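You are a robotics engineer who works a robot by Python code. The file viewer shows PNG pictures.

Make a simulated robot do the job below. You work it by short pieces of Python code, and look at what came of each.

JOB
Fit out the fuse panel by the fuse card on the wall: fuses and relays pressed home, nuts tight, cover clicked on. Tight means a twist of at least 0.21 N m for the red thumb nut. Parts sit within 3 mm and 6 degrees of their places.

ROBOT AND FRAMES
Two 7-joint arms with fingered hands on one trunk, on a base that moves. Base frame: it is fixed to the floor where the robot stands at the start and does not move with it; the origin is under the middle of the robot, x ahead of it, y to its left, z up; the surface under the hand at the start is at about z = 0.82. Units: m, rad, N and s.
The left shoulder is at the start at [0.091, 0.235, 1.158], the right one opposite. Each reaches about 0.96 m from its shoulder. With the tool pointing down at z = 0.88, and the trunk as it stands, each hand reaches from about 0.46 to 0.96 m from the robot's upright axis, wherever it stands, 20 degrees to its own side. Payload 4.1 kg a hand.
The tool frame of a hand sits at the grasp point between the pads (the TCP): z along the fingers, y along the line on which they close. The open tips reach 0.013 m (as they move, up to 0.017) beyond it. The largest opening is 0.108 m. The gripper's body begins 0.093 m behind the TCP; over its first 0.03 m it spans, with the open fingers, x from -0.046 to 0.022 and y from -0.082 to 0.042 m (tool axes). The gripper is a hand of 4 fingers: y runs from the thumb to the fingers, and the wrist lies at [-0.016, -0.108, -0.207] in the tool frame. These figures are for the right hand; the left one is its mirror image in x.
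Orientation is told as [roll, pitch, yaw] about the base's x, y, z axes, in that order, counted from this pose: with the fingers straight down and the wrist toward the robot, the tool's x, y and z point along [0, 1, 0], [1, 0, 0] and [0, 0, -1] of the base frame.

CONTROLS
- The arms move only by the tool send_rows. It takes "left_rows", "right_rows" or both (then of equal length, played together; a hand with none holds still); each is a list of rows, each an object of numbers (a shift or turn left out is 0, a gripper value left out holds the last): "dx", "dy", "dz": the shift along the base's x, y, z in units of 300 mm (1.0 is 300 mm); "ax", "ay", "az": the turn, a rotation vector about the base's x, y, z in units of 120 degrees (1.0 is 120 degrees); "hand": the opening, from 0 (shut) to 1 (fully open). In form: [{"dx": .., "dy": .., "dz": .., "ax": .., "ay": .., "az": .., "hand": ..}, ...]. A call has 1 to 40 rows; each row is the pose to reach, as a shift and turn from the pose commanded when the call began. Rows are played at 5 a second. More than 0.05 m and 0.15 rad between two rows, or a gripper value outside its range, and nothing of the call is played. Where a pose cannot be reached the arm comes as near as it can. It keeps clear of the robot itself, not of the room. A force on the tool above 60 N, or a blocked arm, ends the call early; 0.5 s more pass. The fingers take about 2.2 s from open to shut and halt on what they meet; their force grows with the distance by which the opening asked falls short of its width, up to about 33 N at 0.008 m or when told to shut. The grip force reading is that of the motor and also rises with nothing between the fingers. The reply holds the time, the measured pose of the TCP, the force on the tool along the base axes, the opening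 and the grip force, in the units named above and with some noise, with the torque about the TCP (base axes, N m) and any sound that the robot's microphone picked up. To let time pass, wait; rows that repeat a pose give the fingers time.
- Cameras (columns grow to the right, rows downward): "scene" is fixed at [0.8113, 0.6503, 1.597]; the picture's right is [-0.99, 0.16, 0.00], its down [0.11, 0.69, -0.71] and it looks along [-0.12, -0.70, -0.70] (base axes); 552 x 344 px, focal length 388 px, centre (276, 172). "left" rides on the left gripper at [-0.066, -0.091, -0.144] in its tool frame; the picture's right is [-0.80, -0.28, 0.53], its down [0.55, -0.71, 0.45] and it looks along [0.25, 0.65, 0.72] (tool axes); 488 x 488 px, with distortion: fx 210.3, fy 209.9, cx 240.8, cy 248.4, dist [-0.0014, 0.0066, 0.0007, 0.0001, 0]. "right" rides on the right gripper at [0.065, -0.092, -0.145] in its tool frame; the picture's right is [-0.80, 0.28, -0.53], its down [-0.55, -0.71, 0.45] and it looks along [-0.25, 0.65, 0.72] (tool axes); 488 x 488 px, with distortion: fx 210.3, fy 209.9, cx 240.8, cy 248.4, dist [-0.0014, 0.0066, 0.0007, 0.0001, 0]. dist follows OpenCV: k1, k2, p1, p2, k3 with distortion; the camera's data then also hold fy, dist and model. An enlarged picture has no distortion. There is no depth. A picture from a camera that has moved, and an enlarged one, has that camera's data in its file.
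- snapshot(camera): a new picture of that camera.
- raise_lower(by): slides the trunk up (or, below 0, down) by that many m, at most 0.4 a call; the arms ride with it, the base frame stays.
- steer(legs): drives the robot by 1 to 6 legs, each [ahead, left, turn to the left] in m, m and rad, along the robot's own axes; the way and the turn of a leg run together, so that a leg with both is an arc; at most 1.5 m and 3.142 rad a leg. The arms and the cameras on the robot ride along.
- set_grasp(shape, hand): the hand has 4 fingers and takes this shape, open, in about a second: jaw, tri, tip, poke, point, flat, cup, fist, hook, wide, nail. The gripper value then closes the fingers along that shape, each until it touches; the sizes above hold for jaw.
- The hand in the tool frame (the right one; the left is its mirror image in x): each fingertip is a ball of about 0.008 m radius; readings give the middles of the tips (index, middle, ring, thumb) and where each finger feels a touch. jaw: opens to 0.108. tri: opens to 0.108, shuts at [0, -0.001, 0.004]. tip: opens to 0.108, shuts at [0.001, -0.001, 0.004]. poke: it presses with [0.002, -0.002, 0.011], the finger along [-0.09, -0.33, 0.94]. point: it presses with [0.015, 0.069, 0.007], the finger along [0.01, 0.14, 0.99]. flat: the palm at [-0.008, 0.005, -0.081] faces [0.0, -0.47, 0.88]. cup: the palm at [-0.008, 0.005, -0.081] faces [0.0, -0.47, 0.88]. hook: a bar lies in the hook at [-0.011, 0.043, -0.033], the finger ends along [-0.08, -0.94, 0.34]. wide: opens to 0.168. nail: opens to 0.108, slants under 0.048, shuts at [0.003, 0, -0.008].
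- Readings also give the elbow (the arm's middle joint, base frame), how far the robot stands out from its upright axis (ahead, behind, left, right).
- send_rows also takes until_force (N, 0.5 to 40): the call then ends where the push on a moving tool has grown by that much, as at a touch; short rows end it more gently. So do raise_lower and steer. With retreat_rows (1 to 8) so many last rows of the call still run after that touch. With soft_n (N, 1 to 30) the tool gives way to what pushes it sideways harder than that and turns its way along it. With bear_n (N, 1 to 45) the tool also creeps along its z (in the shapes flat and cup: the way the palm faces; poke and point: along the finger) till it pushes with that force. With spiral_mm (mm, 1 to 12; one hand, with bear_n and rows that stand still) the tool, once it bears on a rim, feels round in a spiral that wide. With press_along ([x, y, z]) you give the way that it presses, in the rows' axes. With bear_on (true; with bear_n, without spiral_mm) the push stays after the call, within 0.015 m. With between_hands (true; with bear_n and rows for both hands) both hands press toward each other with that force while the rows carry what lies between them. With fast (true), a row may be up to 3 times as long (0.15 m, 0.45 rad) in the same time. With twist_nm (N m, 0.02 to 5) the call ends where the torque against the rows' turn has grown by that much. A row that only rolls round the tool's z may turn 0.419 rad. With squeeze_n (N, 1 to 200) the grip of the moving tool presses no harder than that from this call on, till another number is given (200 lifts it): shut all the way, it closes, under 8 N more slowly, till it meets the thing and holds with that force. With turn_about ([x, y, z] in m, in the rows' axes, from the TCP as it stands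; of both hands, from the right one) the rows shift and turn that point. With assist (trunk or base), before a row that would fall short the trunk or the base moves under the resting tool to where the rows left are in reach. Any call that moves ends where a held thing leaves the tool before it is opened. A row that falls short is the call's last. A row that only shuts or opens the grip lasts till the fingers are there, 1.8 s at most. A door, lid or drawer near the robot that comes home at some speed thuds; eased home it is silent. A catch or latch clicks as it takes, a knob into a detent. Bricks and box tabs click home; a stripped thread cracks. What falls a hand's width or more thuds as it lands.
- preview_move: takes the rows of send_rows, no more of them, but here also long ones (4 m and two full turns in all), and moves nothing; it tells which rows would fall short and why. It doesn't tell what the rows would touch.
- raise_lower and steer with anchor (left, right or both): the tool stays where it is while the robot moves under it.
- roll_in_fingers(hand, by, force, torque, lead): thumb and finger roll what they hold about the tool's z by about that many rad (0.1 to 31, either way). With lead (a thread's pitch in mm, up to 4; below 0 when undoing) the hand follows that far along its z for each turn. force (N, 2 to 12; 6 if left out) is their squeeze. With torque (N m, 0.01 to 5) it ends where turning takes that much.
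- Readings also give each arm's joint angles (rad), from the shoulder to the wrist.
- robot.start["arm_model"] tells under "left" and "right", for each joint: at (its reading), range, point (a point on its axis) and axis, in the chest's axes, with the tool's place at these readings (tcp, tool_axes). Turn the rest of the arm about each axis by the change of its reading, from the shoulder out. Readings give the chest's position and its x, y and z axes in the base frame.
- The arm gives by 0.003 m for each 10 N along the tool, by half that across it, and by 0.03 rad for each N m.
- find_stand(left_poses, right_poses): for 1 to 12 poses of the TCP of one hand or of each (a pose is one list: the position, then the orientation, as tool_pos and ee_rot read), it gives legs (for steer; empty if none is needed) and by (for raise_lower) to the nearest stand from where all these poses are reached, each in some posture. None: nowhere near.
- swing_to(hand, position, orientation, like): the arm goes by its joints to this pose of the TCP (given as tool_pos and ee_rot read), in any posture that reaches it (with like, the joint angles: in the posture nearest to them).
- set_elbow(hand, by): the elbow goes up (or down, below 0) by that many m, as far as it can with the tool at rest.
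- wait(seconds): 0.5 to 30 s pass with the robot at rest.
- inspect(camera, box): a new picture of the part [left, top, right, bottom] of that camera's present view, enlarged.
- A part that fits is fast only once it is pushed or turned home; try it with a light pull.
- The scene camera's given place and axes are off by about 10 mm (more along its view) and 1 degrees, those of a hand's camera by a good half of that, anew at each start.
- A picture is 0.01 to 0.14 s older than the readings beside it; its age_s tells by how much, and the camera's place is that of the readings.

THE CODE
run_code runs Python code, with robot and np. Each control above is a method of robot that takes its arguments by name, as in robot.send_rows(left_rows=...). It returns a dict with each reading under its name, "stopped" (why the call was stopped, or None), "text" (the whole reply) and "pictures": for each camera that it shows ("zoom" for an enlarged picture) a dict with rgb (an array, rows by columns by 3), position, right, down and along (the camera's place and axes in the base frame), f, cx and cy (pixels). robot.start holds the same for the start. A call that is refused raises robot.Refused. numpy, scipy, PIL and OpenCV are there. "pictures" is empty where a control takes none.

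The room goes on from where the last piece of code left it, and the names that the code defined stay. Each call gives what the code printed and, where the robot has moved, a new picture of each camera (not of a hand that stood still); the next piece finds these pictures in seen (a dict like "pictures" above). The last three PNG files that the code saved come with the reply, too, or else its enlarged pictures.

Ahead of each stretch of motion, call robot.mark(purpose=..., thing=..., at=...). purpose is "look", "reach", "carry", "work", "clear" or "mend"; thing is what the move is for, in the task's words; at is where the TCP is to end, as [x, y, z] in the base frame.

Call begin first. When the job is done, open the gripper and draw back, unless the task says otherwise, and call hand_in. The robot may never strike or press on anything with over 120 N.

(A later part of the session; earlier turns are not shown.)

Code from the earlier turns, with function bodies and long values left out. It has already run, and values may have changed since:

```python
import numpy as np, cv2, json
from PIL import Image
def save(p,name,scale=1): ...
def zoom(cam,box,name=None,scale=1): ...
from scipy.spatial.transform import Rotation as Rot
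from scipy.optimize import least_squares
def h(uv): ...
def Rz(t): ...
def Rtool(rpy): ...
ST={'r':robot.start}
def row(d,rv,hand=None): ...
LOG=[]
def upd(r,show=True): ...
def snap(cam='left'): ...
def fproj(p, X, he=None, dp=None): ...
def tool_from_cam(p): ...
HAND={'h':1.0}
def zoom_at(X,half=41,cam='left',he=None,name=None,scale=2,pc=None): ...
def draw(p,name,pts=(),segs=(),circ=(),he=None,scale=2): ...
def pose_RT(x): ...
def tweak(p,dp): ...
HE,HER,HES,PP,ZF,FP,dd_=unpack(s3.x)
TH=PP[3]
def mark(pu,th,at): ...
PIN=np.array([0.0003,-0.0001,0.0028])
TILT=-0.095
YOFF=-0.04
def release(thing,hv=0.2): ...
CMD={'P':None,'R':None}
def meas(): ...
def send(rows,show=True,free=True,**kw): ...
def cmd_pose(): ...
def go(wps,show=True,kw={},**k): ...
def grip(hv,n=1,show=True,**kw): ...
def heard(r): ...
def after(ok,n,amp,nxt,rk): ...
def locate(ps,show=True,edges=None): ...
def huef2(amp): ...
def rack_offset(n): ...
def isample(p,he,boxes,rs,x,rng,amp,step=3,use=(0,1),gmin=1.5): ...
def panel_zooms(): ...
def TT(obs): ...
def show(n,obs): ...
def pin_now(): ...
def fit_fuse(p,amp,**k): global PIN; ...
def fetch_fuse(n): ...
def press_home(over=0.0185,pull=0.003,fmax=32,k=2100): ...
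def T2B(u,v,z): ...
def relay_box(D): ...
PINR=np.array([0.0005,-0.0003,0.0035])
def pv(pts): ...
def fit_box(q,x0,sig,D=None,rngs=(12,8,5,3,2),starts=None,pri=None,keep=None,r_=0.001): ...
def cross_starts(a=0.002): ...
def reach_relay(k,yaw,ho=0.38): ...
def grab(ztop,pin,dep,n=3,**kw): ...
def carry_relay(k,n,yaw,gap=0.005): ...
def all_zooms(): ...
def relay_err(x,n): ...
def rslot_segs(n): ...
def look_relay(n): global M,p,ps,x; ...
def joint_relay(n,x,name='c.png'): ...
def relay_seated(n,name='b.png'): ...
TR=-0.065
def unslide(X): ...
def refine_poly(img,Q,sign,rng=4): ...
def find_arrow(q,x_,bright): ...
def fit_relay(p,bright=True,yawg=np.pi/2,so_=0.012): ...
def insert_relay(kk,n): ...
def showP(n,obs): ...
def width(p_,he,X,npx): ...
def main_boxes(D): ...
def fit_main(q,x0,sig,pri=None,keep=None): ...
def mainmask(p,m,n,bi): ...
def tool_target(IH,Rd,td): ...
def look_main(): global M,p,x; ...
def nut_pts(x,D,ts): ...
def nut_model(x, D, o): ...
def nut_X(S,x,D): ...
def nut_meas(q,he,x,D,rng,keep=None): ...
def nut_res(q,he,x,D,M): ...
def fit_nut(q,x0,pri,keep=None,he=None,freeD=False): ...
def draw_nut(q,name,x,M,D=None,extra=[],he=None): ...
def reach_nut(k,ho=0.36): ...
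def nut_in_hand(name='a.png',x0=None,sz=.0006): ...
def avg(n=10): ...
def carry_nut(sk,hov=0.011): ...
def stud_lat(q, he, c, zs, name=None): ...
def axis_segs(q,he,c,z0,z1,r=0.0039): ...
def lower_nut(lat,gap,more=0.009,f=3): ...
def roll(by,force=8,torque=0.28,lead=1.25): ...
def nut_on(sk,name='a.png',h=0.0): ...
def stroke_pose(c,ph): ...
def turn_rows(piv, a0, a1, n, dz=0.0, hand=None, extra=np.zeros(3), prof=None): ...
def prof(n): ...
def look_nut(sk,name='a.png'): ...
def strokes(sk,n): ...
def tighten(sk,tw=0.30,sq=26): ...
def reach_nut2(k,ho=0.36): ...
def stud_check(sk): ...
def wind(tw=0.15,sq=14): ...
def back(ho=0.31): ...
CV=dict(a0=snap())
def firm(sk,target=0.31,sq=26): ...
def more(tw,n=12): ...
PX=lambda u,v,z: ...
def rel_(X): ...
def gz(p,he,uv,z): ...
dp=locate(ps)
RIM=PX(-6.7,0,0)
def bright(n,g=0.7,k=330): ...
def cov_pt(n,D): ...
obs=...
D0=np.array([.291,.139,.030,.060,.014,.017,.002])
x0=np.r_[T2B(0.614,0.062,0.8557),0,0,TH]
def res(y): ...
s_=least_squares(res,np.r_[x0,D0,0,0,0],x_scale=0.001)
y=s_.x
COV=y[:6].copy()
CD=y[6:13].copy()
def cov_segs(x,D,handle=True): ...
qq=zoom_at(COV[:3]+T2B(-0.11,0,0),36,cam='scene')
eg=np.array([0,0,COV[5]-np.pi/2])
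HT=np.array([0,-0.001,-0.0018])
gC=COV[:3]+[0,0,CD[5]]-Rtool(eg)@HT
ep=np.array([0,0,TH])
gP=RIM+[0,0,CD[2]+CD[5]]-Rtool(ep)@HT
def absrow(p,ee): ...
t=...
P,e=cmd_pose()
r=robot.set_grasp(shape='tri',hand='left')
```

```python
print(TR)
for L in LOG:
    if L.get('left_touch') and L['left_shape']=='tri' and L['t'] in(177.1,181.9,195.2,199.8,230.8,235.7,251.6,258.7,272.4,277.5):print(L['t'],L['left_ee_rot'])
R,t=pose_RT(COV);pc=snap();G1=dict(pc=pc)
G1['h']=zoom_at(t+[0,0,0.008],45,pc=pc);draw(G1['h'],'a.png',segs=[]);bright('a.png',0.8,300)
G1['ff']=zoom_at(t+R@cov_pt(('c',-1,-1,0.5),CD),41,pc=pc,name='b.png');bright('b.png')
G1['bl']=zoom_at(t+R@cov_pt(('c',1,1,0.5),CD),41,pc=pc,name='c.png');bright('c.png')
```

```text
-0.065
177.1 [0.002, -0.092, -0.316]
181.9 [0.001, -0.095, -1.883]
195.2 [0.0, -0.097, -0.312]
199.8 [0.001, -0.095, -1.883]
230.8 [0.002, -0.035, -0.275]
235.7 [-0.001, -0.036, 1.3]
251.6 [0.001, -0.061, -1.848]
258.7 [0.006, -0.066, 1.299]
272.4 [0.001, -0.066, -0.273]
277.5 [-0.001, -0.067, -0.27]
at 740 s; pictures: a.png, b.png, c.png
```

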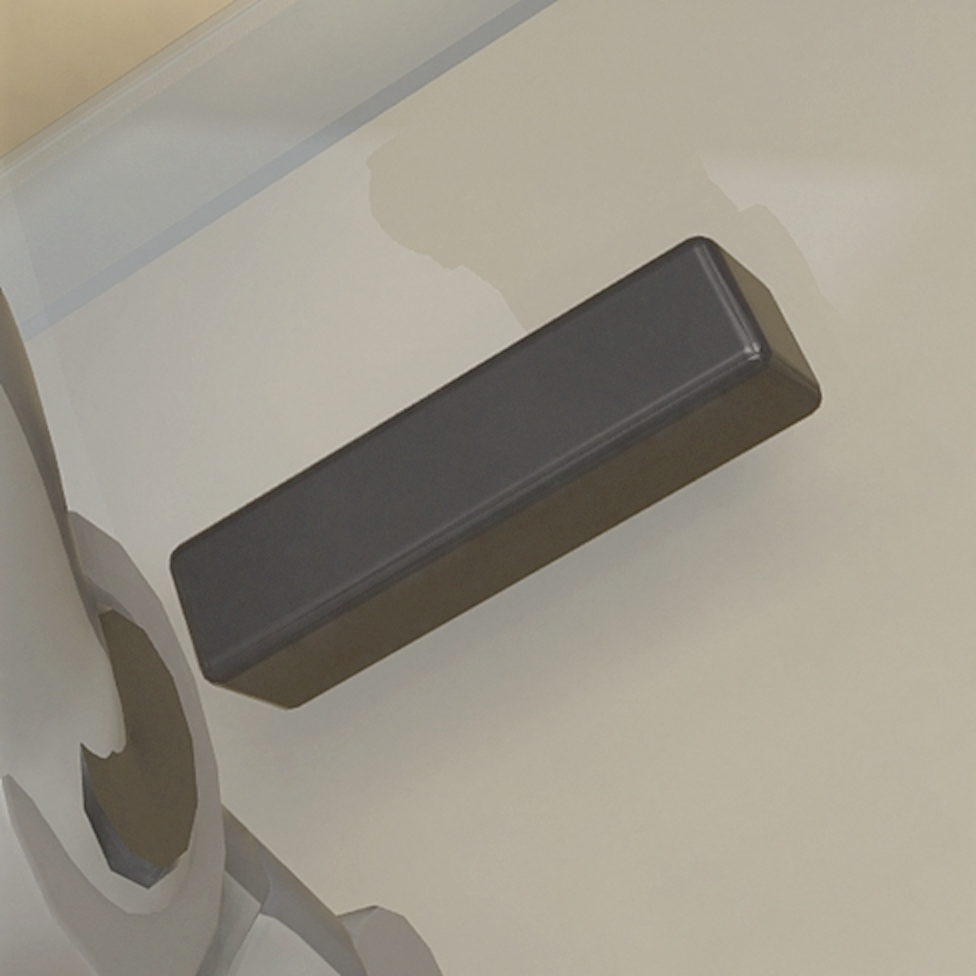

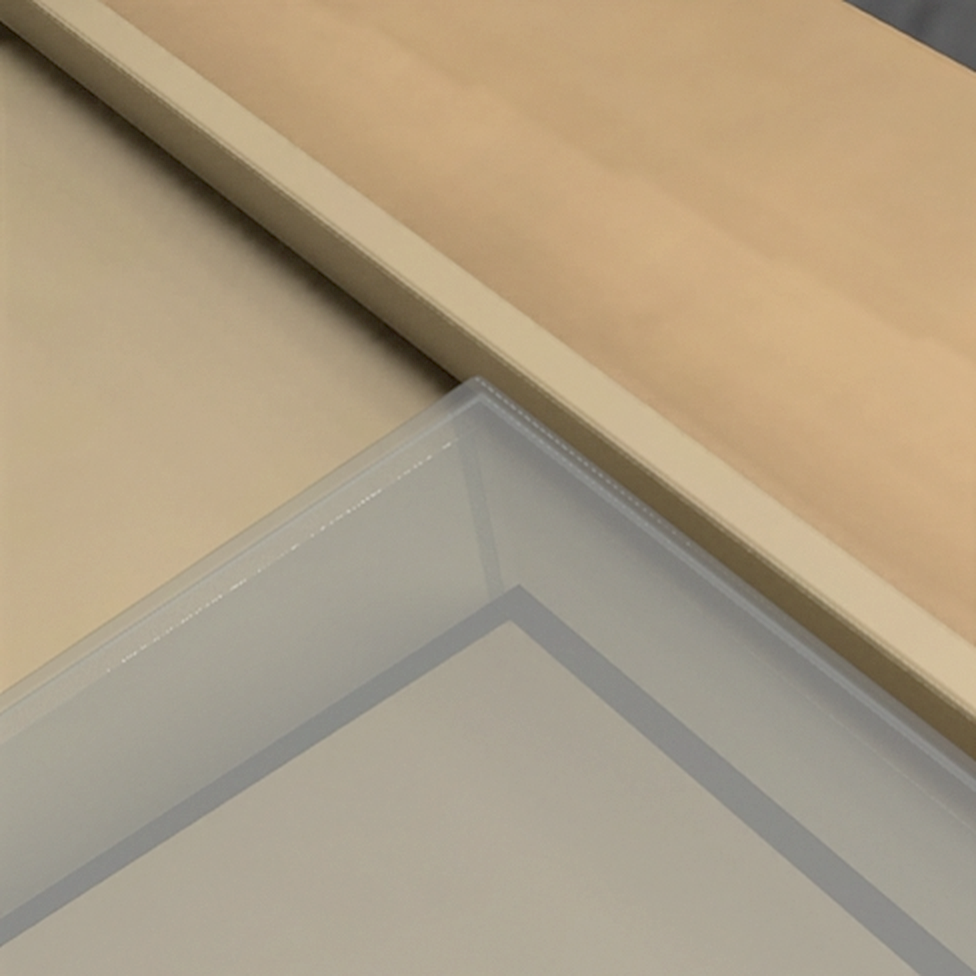

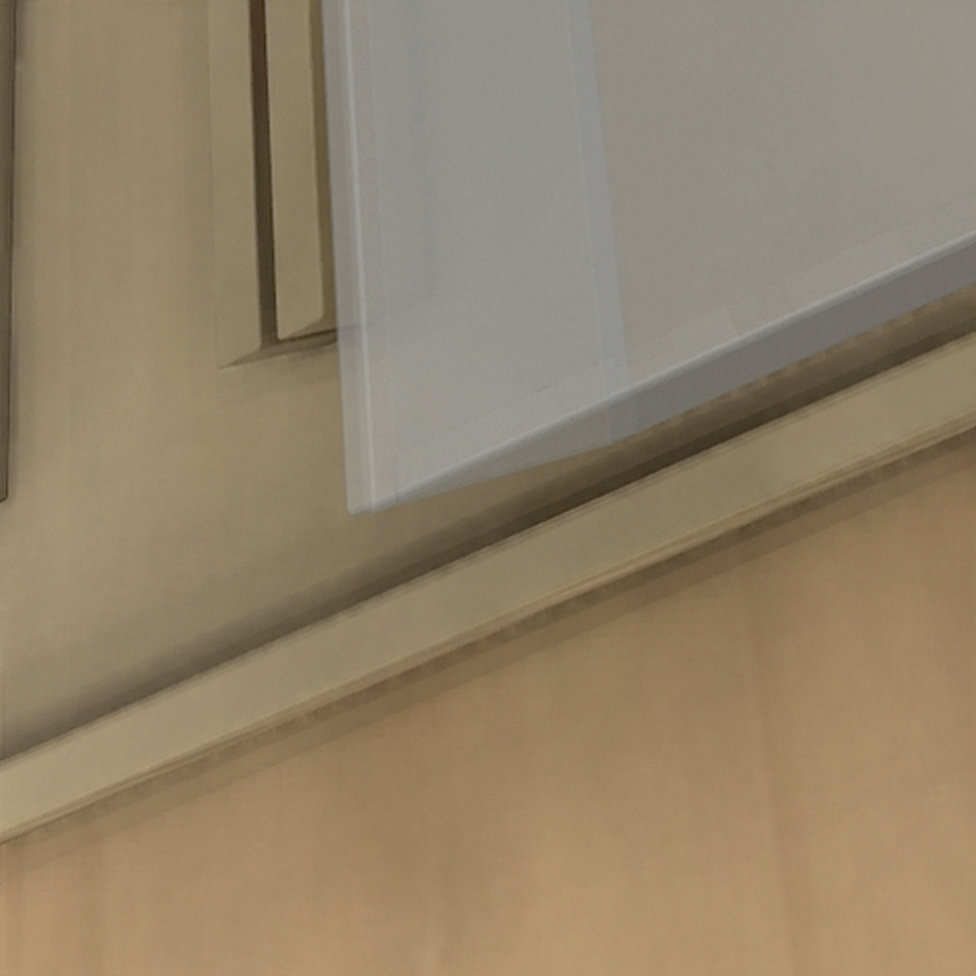

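```python
obs2=[(G1['h'],HE,('h',-1,-1,0),(702,230)),(G1['h'],HE,('h',-1,1,0),(765,356)),(G1['h'],HE,('h',1,-1,0),(166,555)),(G1['h'],HE,('h',1,1,0),(207,688)),(G1['h'],HE,('h',1,1,1),(293,714)),(G1['h'],HE,('h',-1,1,1),(826,404)),
(G1['ff'],HE,('c',-1,-1,0),(477,374)),(G1['ff'],HE,('c',-1,-1,1),(519,584)),(G1['ff'],HE,('i',-1,-1,1),(510,620)),(G1['bl'],HE,('c',1,1,0),(350,517)),(G1['bl'],HE,('c',1,1,1),(612,446))]
print([np.round(G1[k]['position'],4) for k in('h','ff','bl')])
def res(y):
    R,t=pose_RT(y[:6]);D=y[6:13];r=[]
    for o in obs+obs2:
        p,he,n,uv=o;dpp=y[13:19] if p is CV['h1'] else y[19:25] if any(o is a for a in obs2) else y[25:31] if he is HE else None
        r.append((fproj(p,t+R@cov_pt(n,D),he,dpp)[0]-h(uv))/1.5)
    sg=np.r_[[.0008]*3,[.002]*3]
    return np.r_[np.concatenate(r),y[3:5]/0.001,(y[2]-y[8]-0.826)/0.001,(y[6:13]-D0)/0.004,y[13:19]/sg,y[19:25]/sg,y[25:31]/sg*2]
s_=least_squares(res,np.r_[COV,CD,np.zeros(18)],x_scale=0.001);y=s_.x
print(y[:3]@Rz(TH),y[3:5],y[5]-TH,y[6:13]*1000,np.round(y[13:]*1000,1));print(np.round(s_.fun[:52],1))
COV=y[:6].copy();CD=y[6:13].copy();dG=y[19:25]
pg=tweak(G1['h'],dG);Pt,Rt=tool_from_cam(pg);R,t=pose_RT(COV)
print('handle top in tool',(t+[0,0,CD[5]]-Pt)@Rt*1000)
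for L in LOG:
    if L.get('left_touch') and L['left_shape']=='tri' and L['left_gripper_width']<0.005 and L['t']>150:print(L['t'],L['left_fingertips'][0],L['left_fingertips'][1],L['left_fingertips'][3])
```

```text
[array([ 0.5699, -0.0015,  1.0482]), array([ 0.5699, -0.0015,  1.0482]), array([ 0.5699, -0.0015,  1.0482])]
[0.6143 0.0617 0.8561] [0.0003 0.0005] -0.004621811349110494 [291.6622 139.6556  30.4586  58.9869  12.7268  15.0663   2.992 ] [ 0.4  0.2  0.1  0.1 -0.8  0.4  0.1  0.6 -0.3 -0.8 -0.8  0.6 -0.  -0.1 -0.  -0.2 -0.1 -0.3]
[-0.3 -0.4 -0.5 -1.1  0.5  0.1  1.4  0.5 -0.3  0.2 -1.2  0.8 -0.2  0.5  0.4 -1.1 -0.3  1.4  0.5 -0.7  0.1 -0.7  0.6 -0.1  0.  -0.2 -0.7  0.1  0.3
 -0.7  0.6  1.2  0.8  0.3  0.8  0.4 -0.4 -1.4 -0.2 -0.   1.2  1.  -0.3 -0.6 -0.7 -0.2 -0.7 -0.2 -1.   0.6  0.  -1.1]
handle top in tool [ 0.6316 -1.7898 32.0491]
159.0 [-0.0084, 0.0086, 0.0048] [0.0095, 0.0081, 0.0049] [0.0, -0.0127, 0.0042]
163.8 [-0.0101, 0.008, 0.0044] [0.0106, 0.0067, 0.0035] [-0.0019, -0.006, 0.0022]
165.3 [-0.0101, 0.008, 0.0044] [0.0106, 0.0067, 0.0035] [-0.0019, -0.006, 0.0022]
166.6 [-0.0087, 0.0084, 0.0039] [0.0102, 0.0082, 0.0026] [-0.0016, -0.0049, 0.0008]
167.7 [-0.0116, 0.0094, 0.0038] [0.0102, 0.0082, 0.0026] [-0.0016, -0.0049, 0.0008]
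177.1 [-0.0088, 0.0063, 0.0045] [0.0089, 0.0075, 0.0037] [-0.0009, -0.012, 0.0025]
181.9 [-0.0106, 0.0069, 0.0044] [0.0089, 0.0075, 0.0037] [-0.002, -0.0102, 0.0021]
183.4 [-0.0106, 0.0069, 0.0044] [0.0089, 0.0075, 0.0037] [-0.002, -0.0102, 0.0021]
184.8 [-0.0109, 0.0072, 0.0054] [0.0093, 0.0077, 0.0024] [-0.002, -0.0102, 0.0021]
185.8 [-0.0109, 0.0072, 0.0054] [0.0084, 0.0077, 0.0038] [-0.002, -0.0102, 0.0021]
195.2 [-0.009, 0.0075, 0.0041] [0.0102, 0.0077, 0.004] [-0.0011, -0.01, 0.0027]
199.8 [-0.0103, 0.0095, 0.003] [0.0102, 0.0062, 0.0024] [-0.0013, -0.0077, 0.0015]
201.3 [-0.0103, 0.0095, 0.003] [0.0102, 0.0062, 0.0024] [-0.0013, -0.0077, 0.0015]
202.6 [-0.0103, 0.0095, 0.003] [0.0102, 0.0062, 0.0024] [-0.0013, -0.0077, 0.0015]
203.7 [-0.0103, 0.0095, 0.003] [0.0102, 0.0062, 0.0024] [-0.0013, -0.0077, 0.0015]
212.8 [-0.0105, 0.0081, 0.005] [0.0087, 0.0074, 0.0041] [-0.0013, -0.011, 0.003]
217.7 [-0.0103, 0.0061, 0.0053] [0.0112, 0.007, 0.0039] [-0.0008, -0.0101, 0.0035]
219.2 [-0.0103, 0.0061, 0.0053] [0.0114, 0.0059, 0.0033] [-0.001, -0.011, 0.0028]
220.5 [-0.0088, 0.0055, 0.0056] [0.009, 0.0061, 0.0048] [-0.001, -0.0102, 0.0034]
221.6 [-0.0088, 0.0055, 0.0056] [0.0097, 0.0074, 0.004] [-0.001, -0.0102, 0.0034]
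at 740 s; pictures: none, as the robot has not moved
```

```python
eg=np.array([0,-0.08,COV[5]-np.pi/2-0.03]);PINC=np.array([0,-0.0012,0.0034])
gC=COV[:3]+[0,0,CD[5]-0.0048]-Rtool(eg)@PINC
dv=gC-Pt;rv=Rot.from_matrix(Rtool(eg)@Rt.T).as_rotvec();print(dv*1000,rv)
n=11;sz=np.array([.01,.04,.09,.17,.28,.42,.58,.74,.88,.97,1]);sr=np.minimum(1,np.arange(1,n+1)/7)
rows=[row(dv*[1,1,0]*sr[i]+[0,0,dv[2]*sz[i]],rv*sr[i],max(0.24,1-0.76*(i+1)/6)) for i in range(n)]
P,e=cmd_pose();ep=np.array([0,-0.08,TH-0.03]);gP=RIM+[0,0,CD[2]+CD[5]-0.0048]-Rtool(ep)@PINC
print(robot.preview_move(left_rows=[absrow(gC,eg),absrow(gC+[0,0,0.075],eg),absrow(gP+[0,0,0.045],ep),absrow(gP-[0,0,0.02],ep)])['text'])
mark('reach','cover',gC)
r=send(rows,squeeze_n=200);print(r['left_fingertips'],r.get('left_touch'))
pc=snap();G2=dict(pc=pc);G2['h']=zoom_at(COV[:3]+[0,0,0.008],50,pc=pc);draw(G2['h'],'a.png',segs=cov_segs(COV,CD))
```

```text
[  0.7813   0.5425 -33.3711] [-0.0729  0.0218 -0.0247]
every row is in reach
left fingertips at the last pose, as now bent (base frame): [[0.66, 0.158, 0.877], [0.664, 0.175, 0.876], [0.6, 0.214, 0.935], [0.549, 0.21, 0.869]]
t 742.6 stop: None | pos [ 0.6093 -0.1074  0.871 ] rot [ 0.007 -0.074 -1.88 ] F [1.1, 0.8, 4.2] M [0.12, -0.04, -0.02] w 0.0264 g 0.0
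[[-0.0089, 0.0219, 0.0037], [0.0088, 0.0216, 0.0039], [0.0273, -0.0083, -0.0584], [0.0015, -0.0206, 0.0031]] [None, None, None, [-0.0037, -0.0246, 0.0125]]
at 743 s; pictures: scene, left, a.png
```

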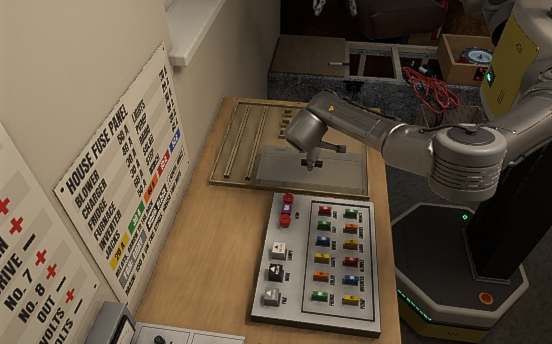

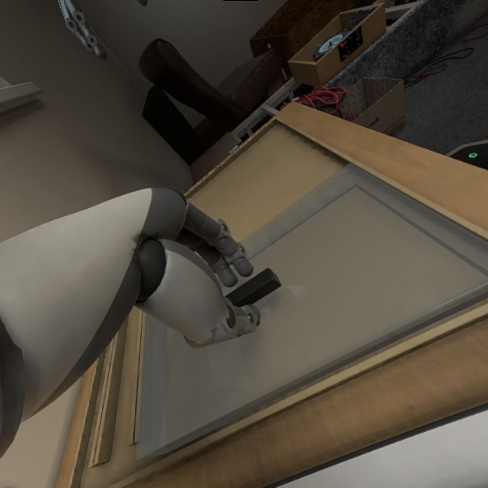

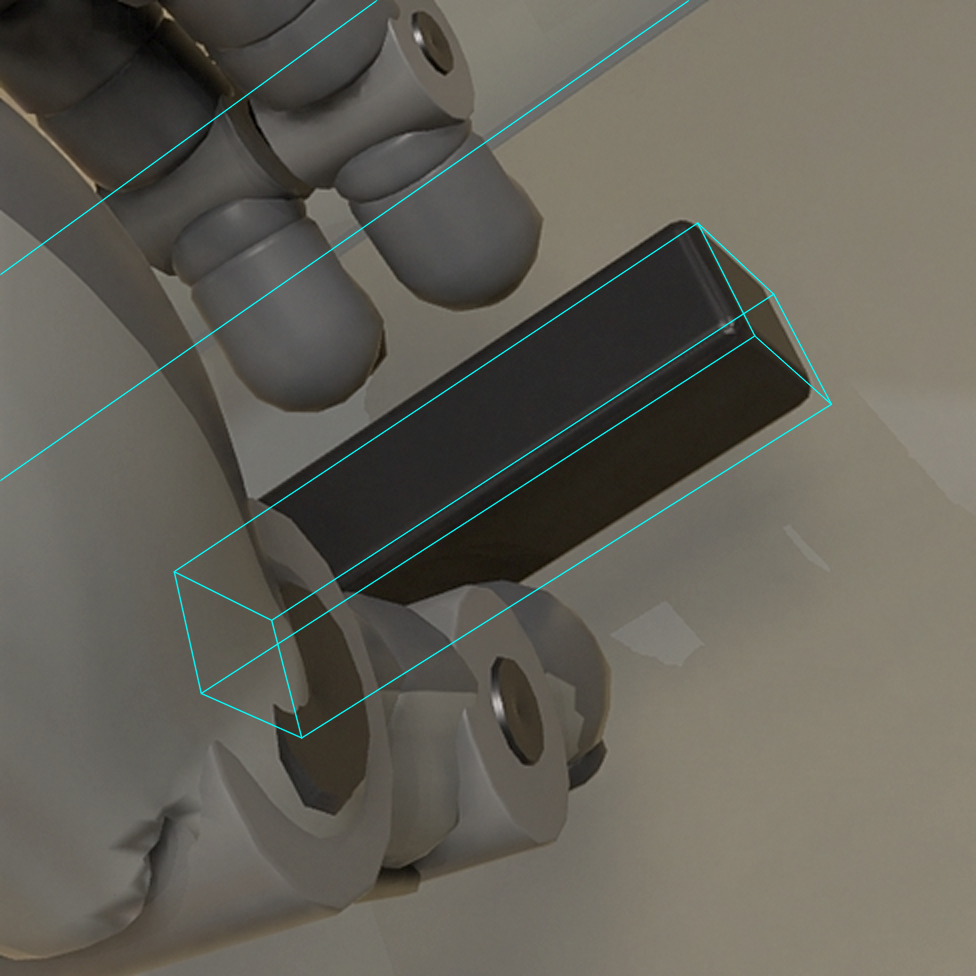

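```python
r=grip(0.0,squeeze_n=200);print(r['left_fingertips'],r.get('left_touch'))
def cov_views(x):
    R,t=pose_RT(x);pc=snap();G=dict(pc=pc)
    G['h']=zoom_at(t+[0,0,0.008],45,pc=pc)
    G['ff']=zoom_at(t+R@cov_pt(('c',-1,-1,0.5),CD),41,pc=pc)
    G['bl']=zoom_at(t+R@cov_pt(('c',1,1,0.5),CD),41,pc=pc)
    return G
G2=cov_views(COV)
for k,n in zip(('h','ff','bl'),'abc'):save(G2[k],n+'.png',2);bright(n+'.png',0.75,320)
```

```text
t 743.9 stop: None | pos [ 0.6093 -0.1058  0.873 ] rot [ 0.006 -0.072 -1.878] F [2.0, 2.5, 7.7] M [0.16, -0.08, -0.07] w 0.0079 g 0.0
[[-0.0106, 0.0146, 0.0048], [0.0093, 0.0141, 0.0038], [0.0273, -0.0083, -0.0584], [0.0003, -0.0153, 0.0043]] [[-0.0102, 0.0069, 0.0039], [0.0095, 0.0073, 0.0039], None, [-0.0028, -0.0185, 0.0132]]
at 744 s; pictures: scene, left, a.png, b.png, c.png
```

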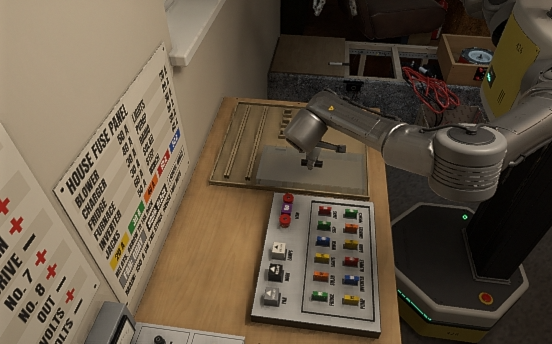

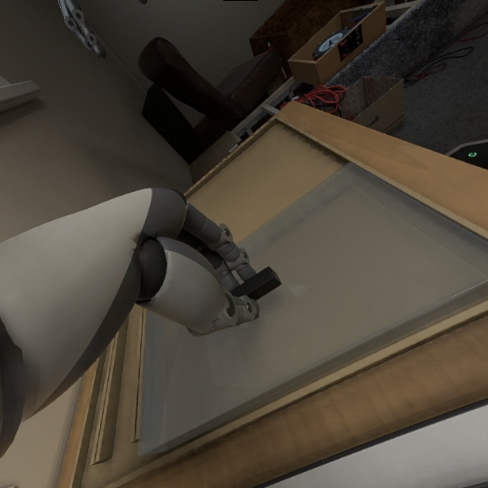

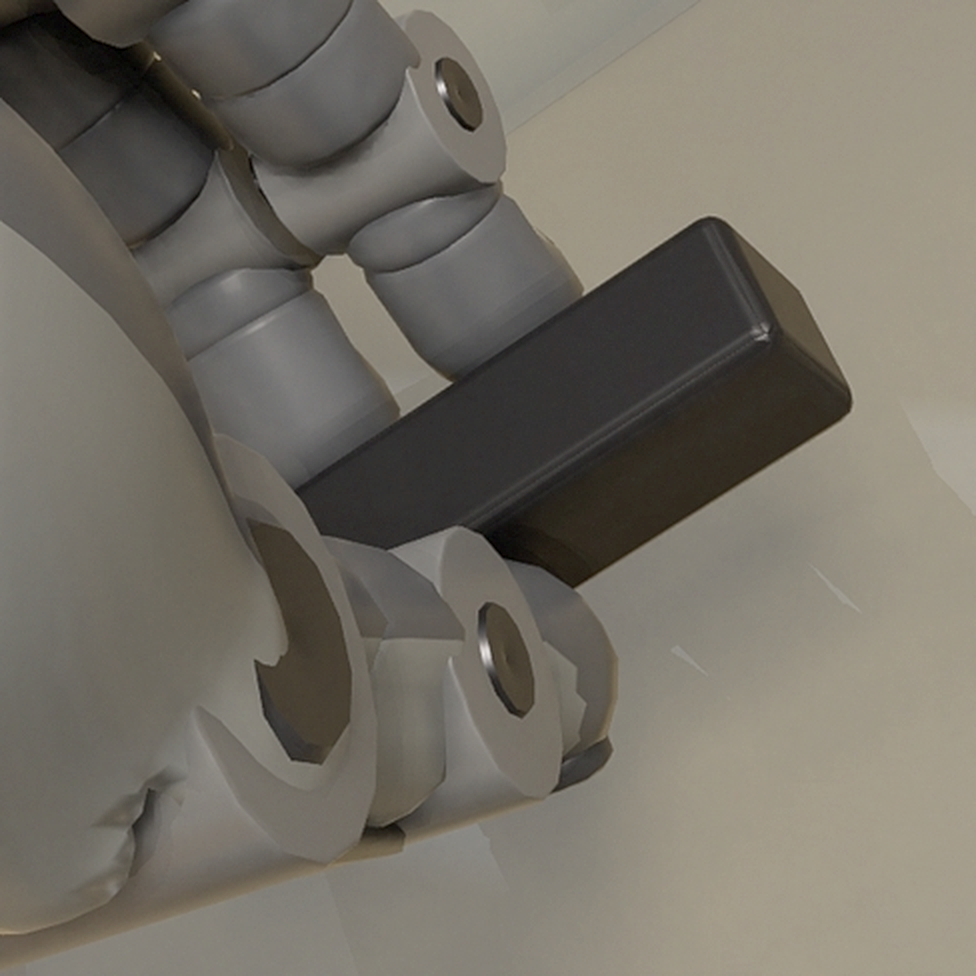

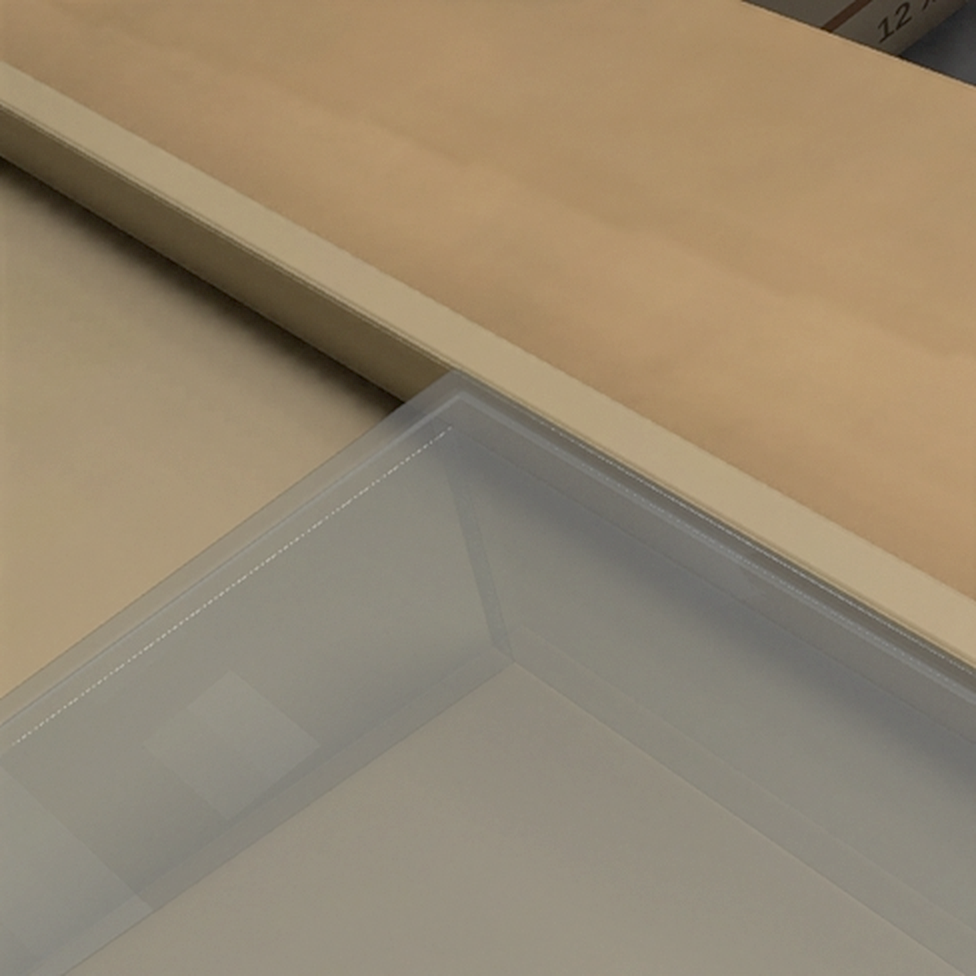

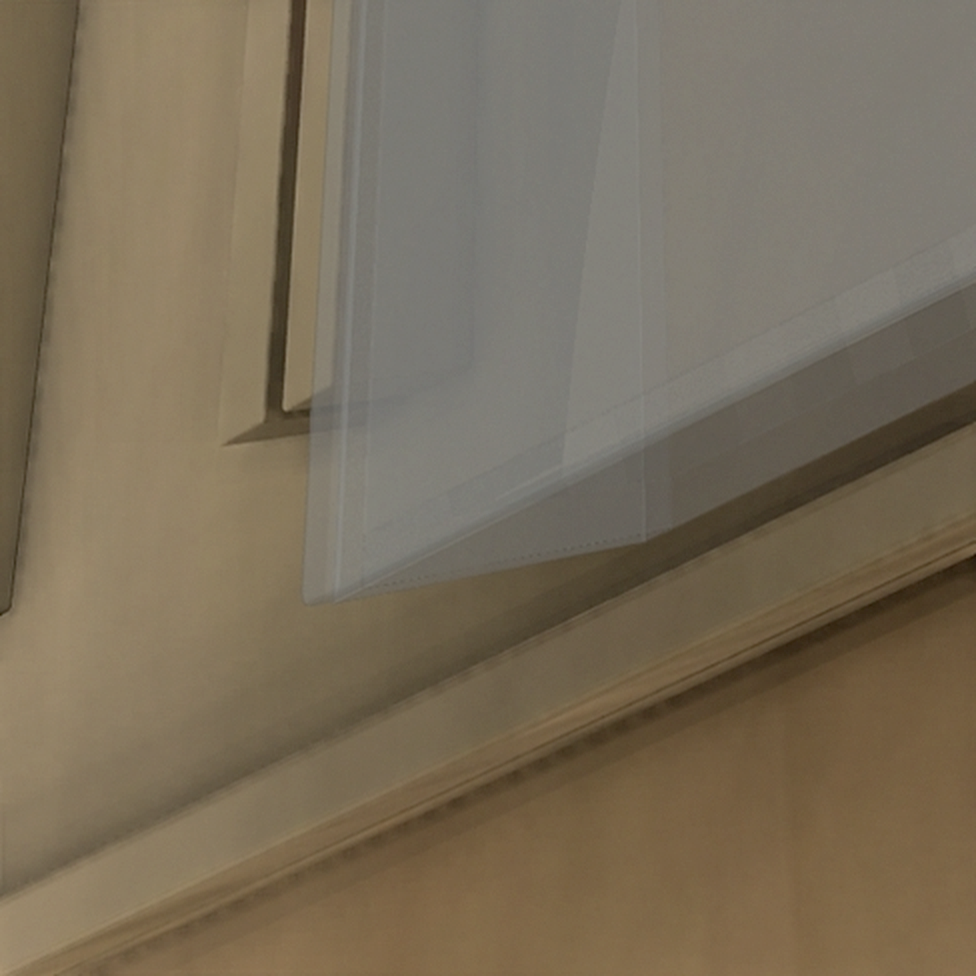

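```python
r=send([row([0,0,0.001],np.zeros(3),0.0),row([0,0,0.002],np.zeros(3),0.0)],free=False);print(r['left_fingertips'],r.get('left_touch'))
G2=cov_views(COV)
for k,n in zip(('h','ff','bl'),'abc'):save(G2[k],n+'.png',2);bright(n+'.png',0.75,320)
```

```text
t 744.8 stop: None | pos [ 0.6073 -0.1088  0.8717] rot [ 0.004 -0.074 -1.87 ] F [-0.6, -2.8, 1.0] M [0.06, -0.07, 0.26] w 0.0039 g 33.4
[[-0.0162, 0.0105, 0.0037], [0.0099, 0.0128, 0.0047], [0.0265, -0.0066, -0.0652], [0.0003, -0.0107, 0.004]] [[-0.0165, 0.0063, 0.0036], [0.0103, 0.0079, 0.003], None, [-0.0013, -0.0073, 0.0041]]
at 745 s; pictures: scene, left, a.png, b.png, c.png
```

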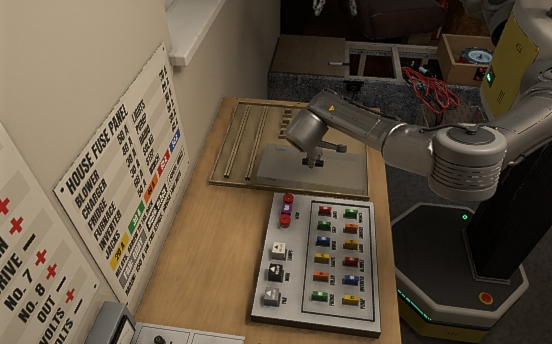

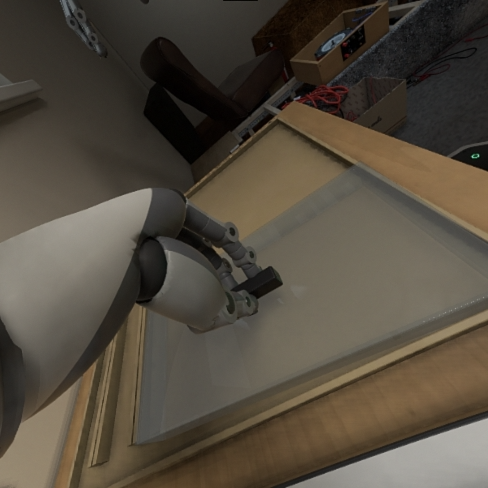

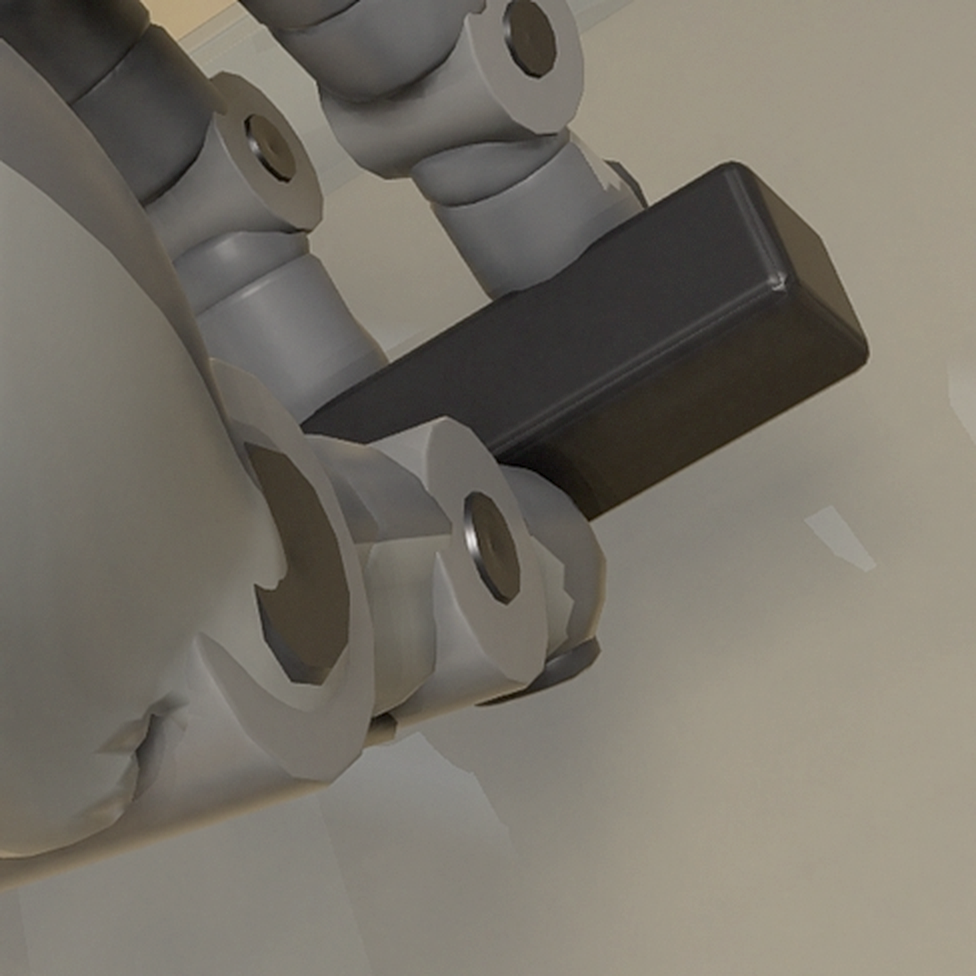

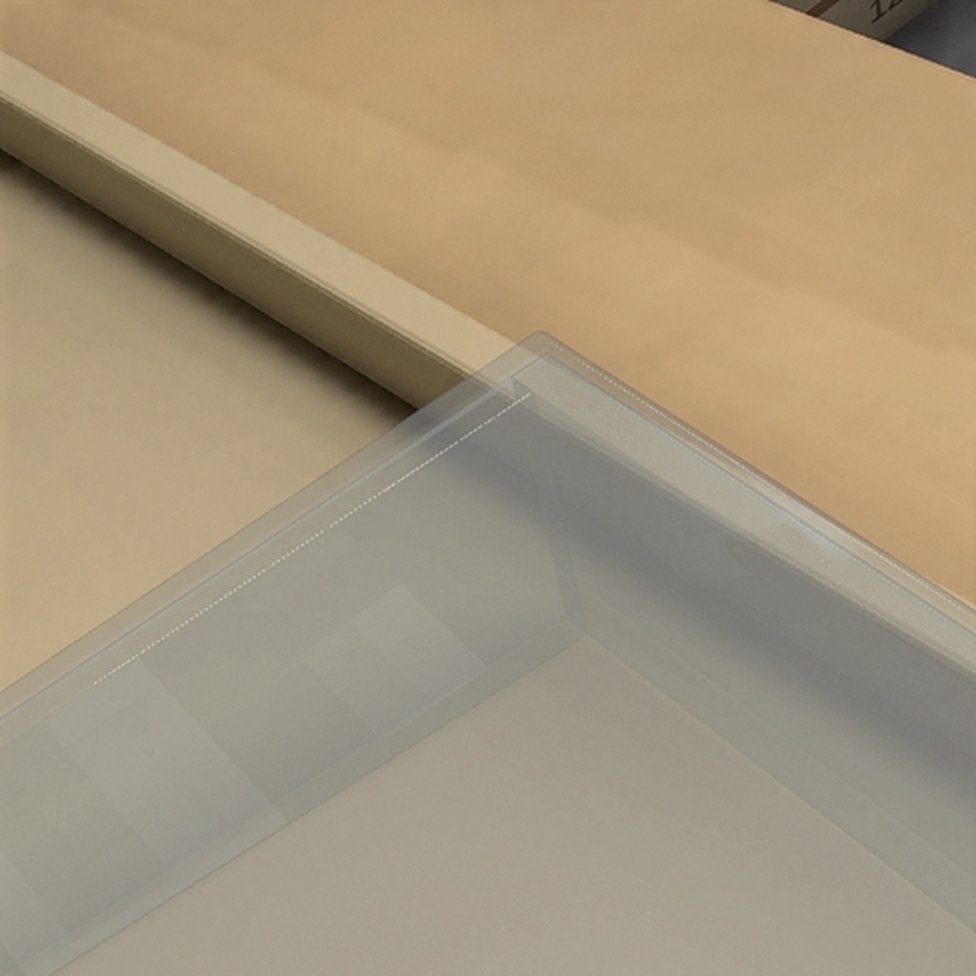

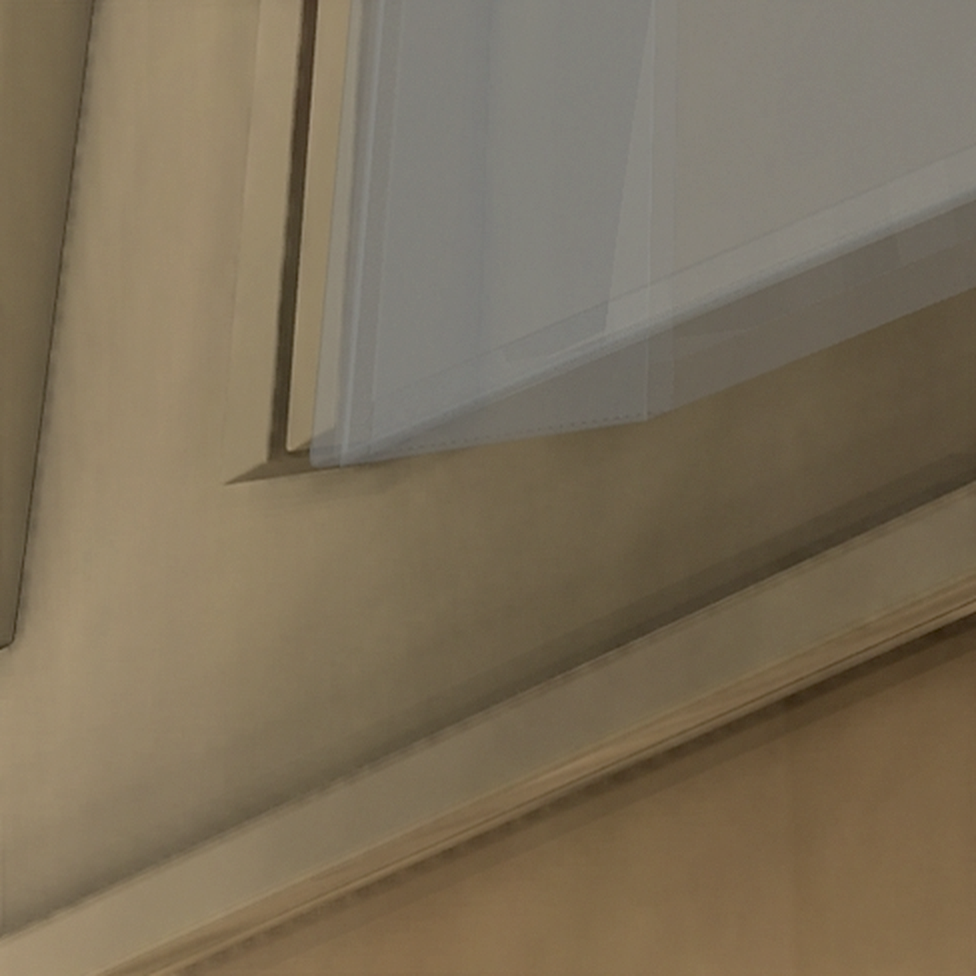

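```python
CMD['P'],CMD['R']=meas();P,e=cmd_pose();ep=np.array([0,-0.075,TH+0.04]);gP=RIM+[0,0,CD[2]+CD[5]-0.004]-Rtool(ep)@np.array([0,0,0.0036])
mark('carry','cover',gP)
e1=np.array([0,-0.075,e[2]+0.04]);e2=np.array([0,-0.075,e[2]+0.08])
go([(P+[0,0,0.02],e1,None),(np.r_[P[:2],0.952],e2,None),(np.r_[gP[:2],0.955],ep,None),(np.r_[gP[:2],0.942],ep,None)],blend=0.018,vmax=0.035,wmax=0.12)
print(ST['r']['left_fingertips'],ST['r'].get('left_touch'),heard(ST['r']))
Pm,Rm=meas();xh=np.r_[Pm+[0,0,-0.0145],0,0,TH+np.pi/2]
G3=cov_views(xh)
for k,n in zip(('h','ff','bl'),'abc'):save(G3[k],n+'.png',2);bright(n+'.png',0.85,290)
```

```text
t 749.3 stop: None | pos [0.6041 0.1879 0.943 ] rot [-0.003 -0.077 -0.246] F [-0.8, 0.6, -2.2] M [-0.02, 0.02, -0.11] w 0.0023 g 32.8
  rows 20 err mm [-0.73  2.41  0.52] rot [-0.0034 -0.001  -0.0133]
[[-0.014, 0.0095, 0.0042], [0.0071, 0.0128, 0.0034], [0.0268, -0.0049, -0.0707], [0.0002, -0.0118, 0.0036]] [[-0.0141, 0.0044, 0.0039], [0.0096, 0.0086, 0.0033], None, [-0.0008, -0.0074, 0.0039]] []
at 749 s; pictures: scene, left, a.png, b.png, c.png
```

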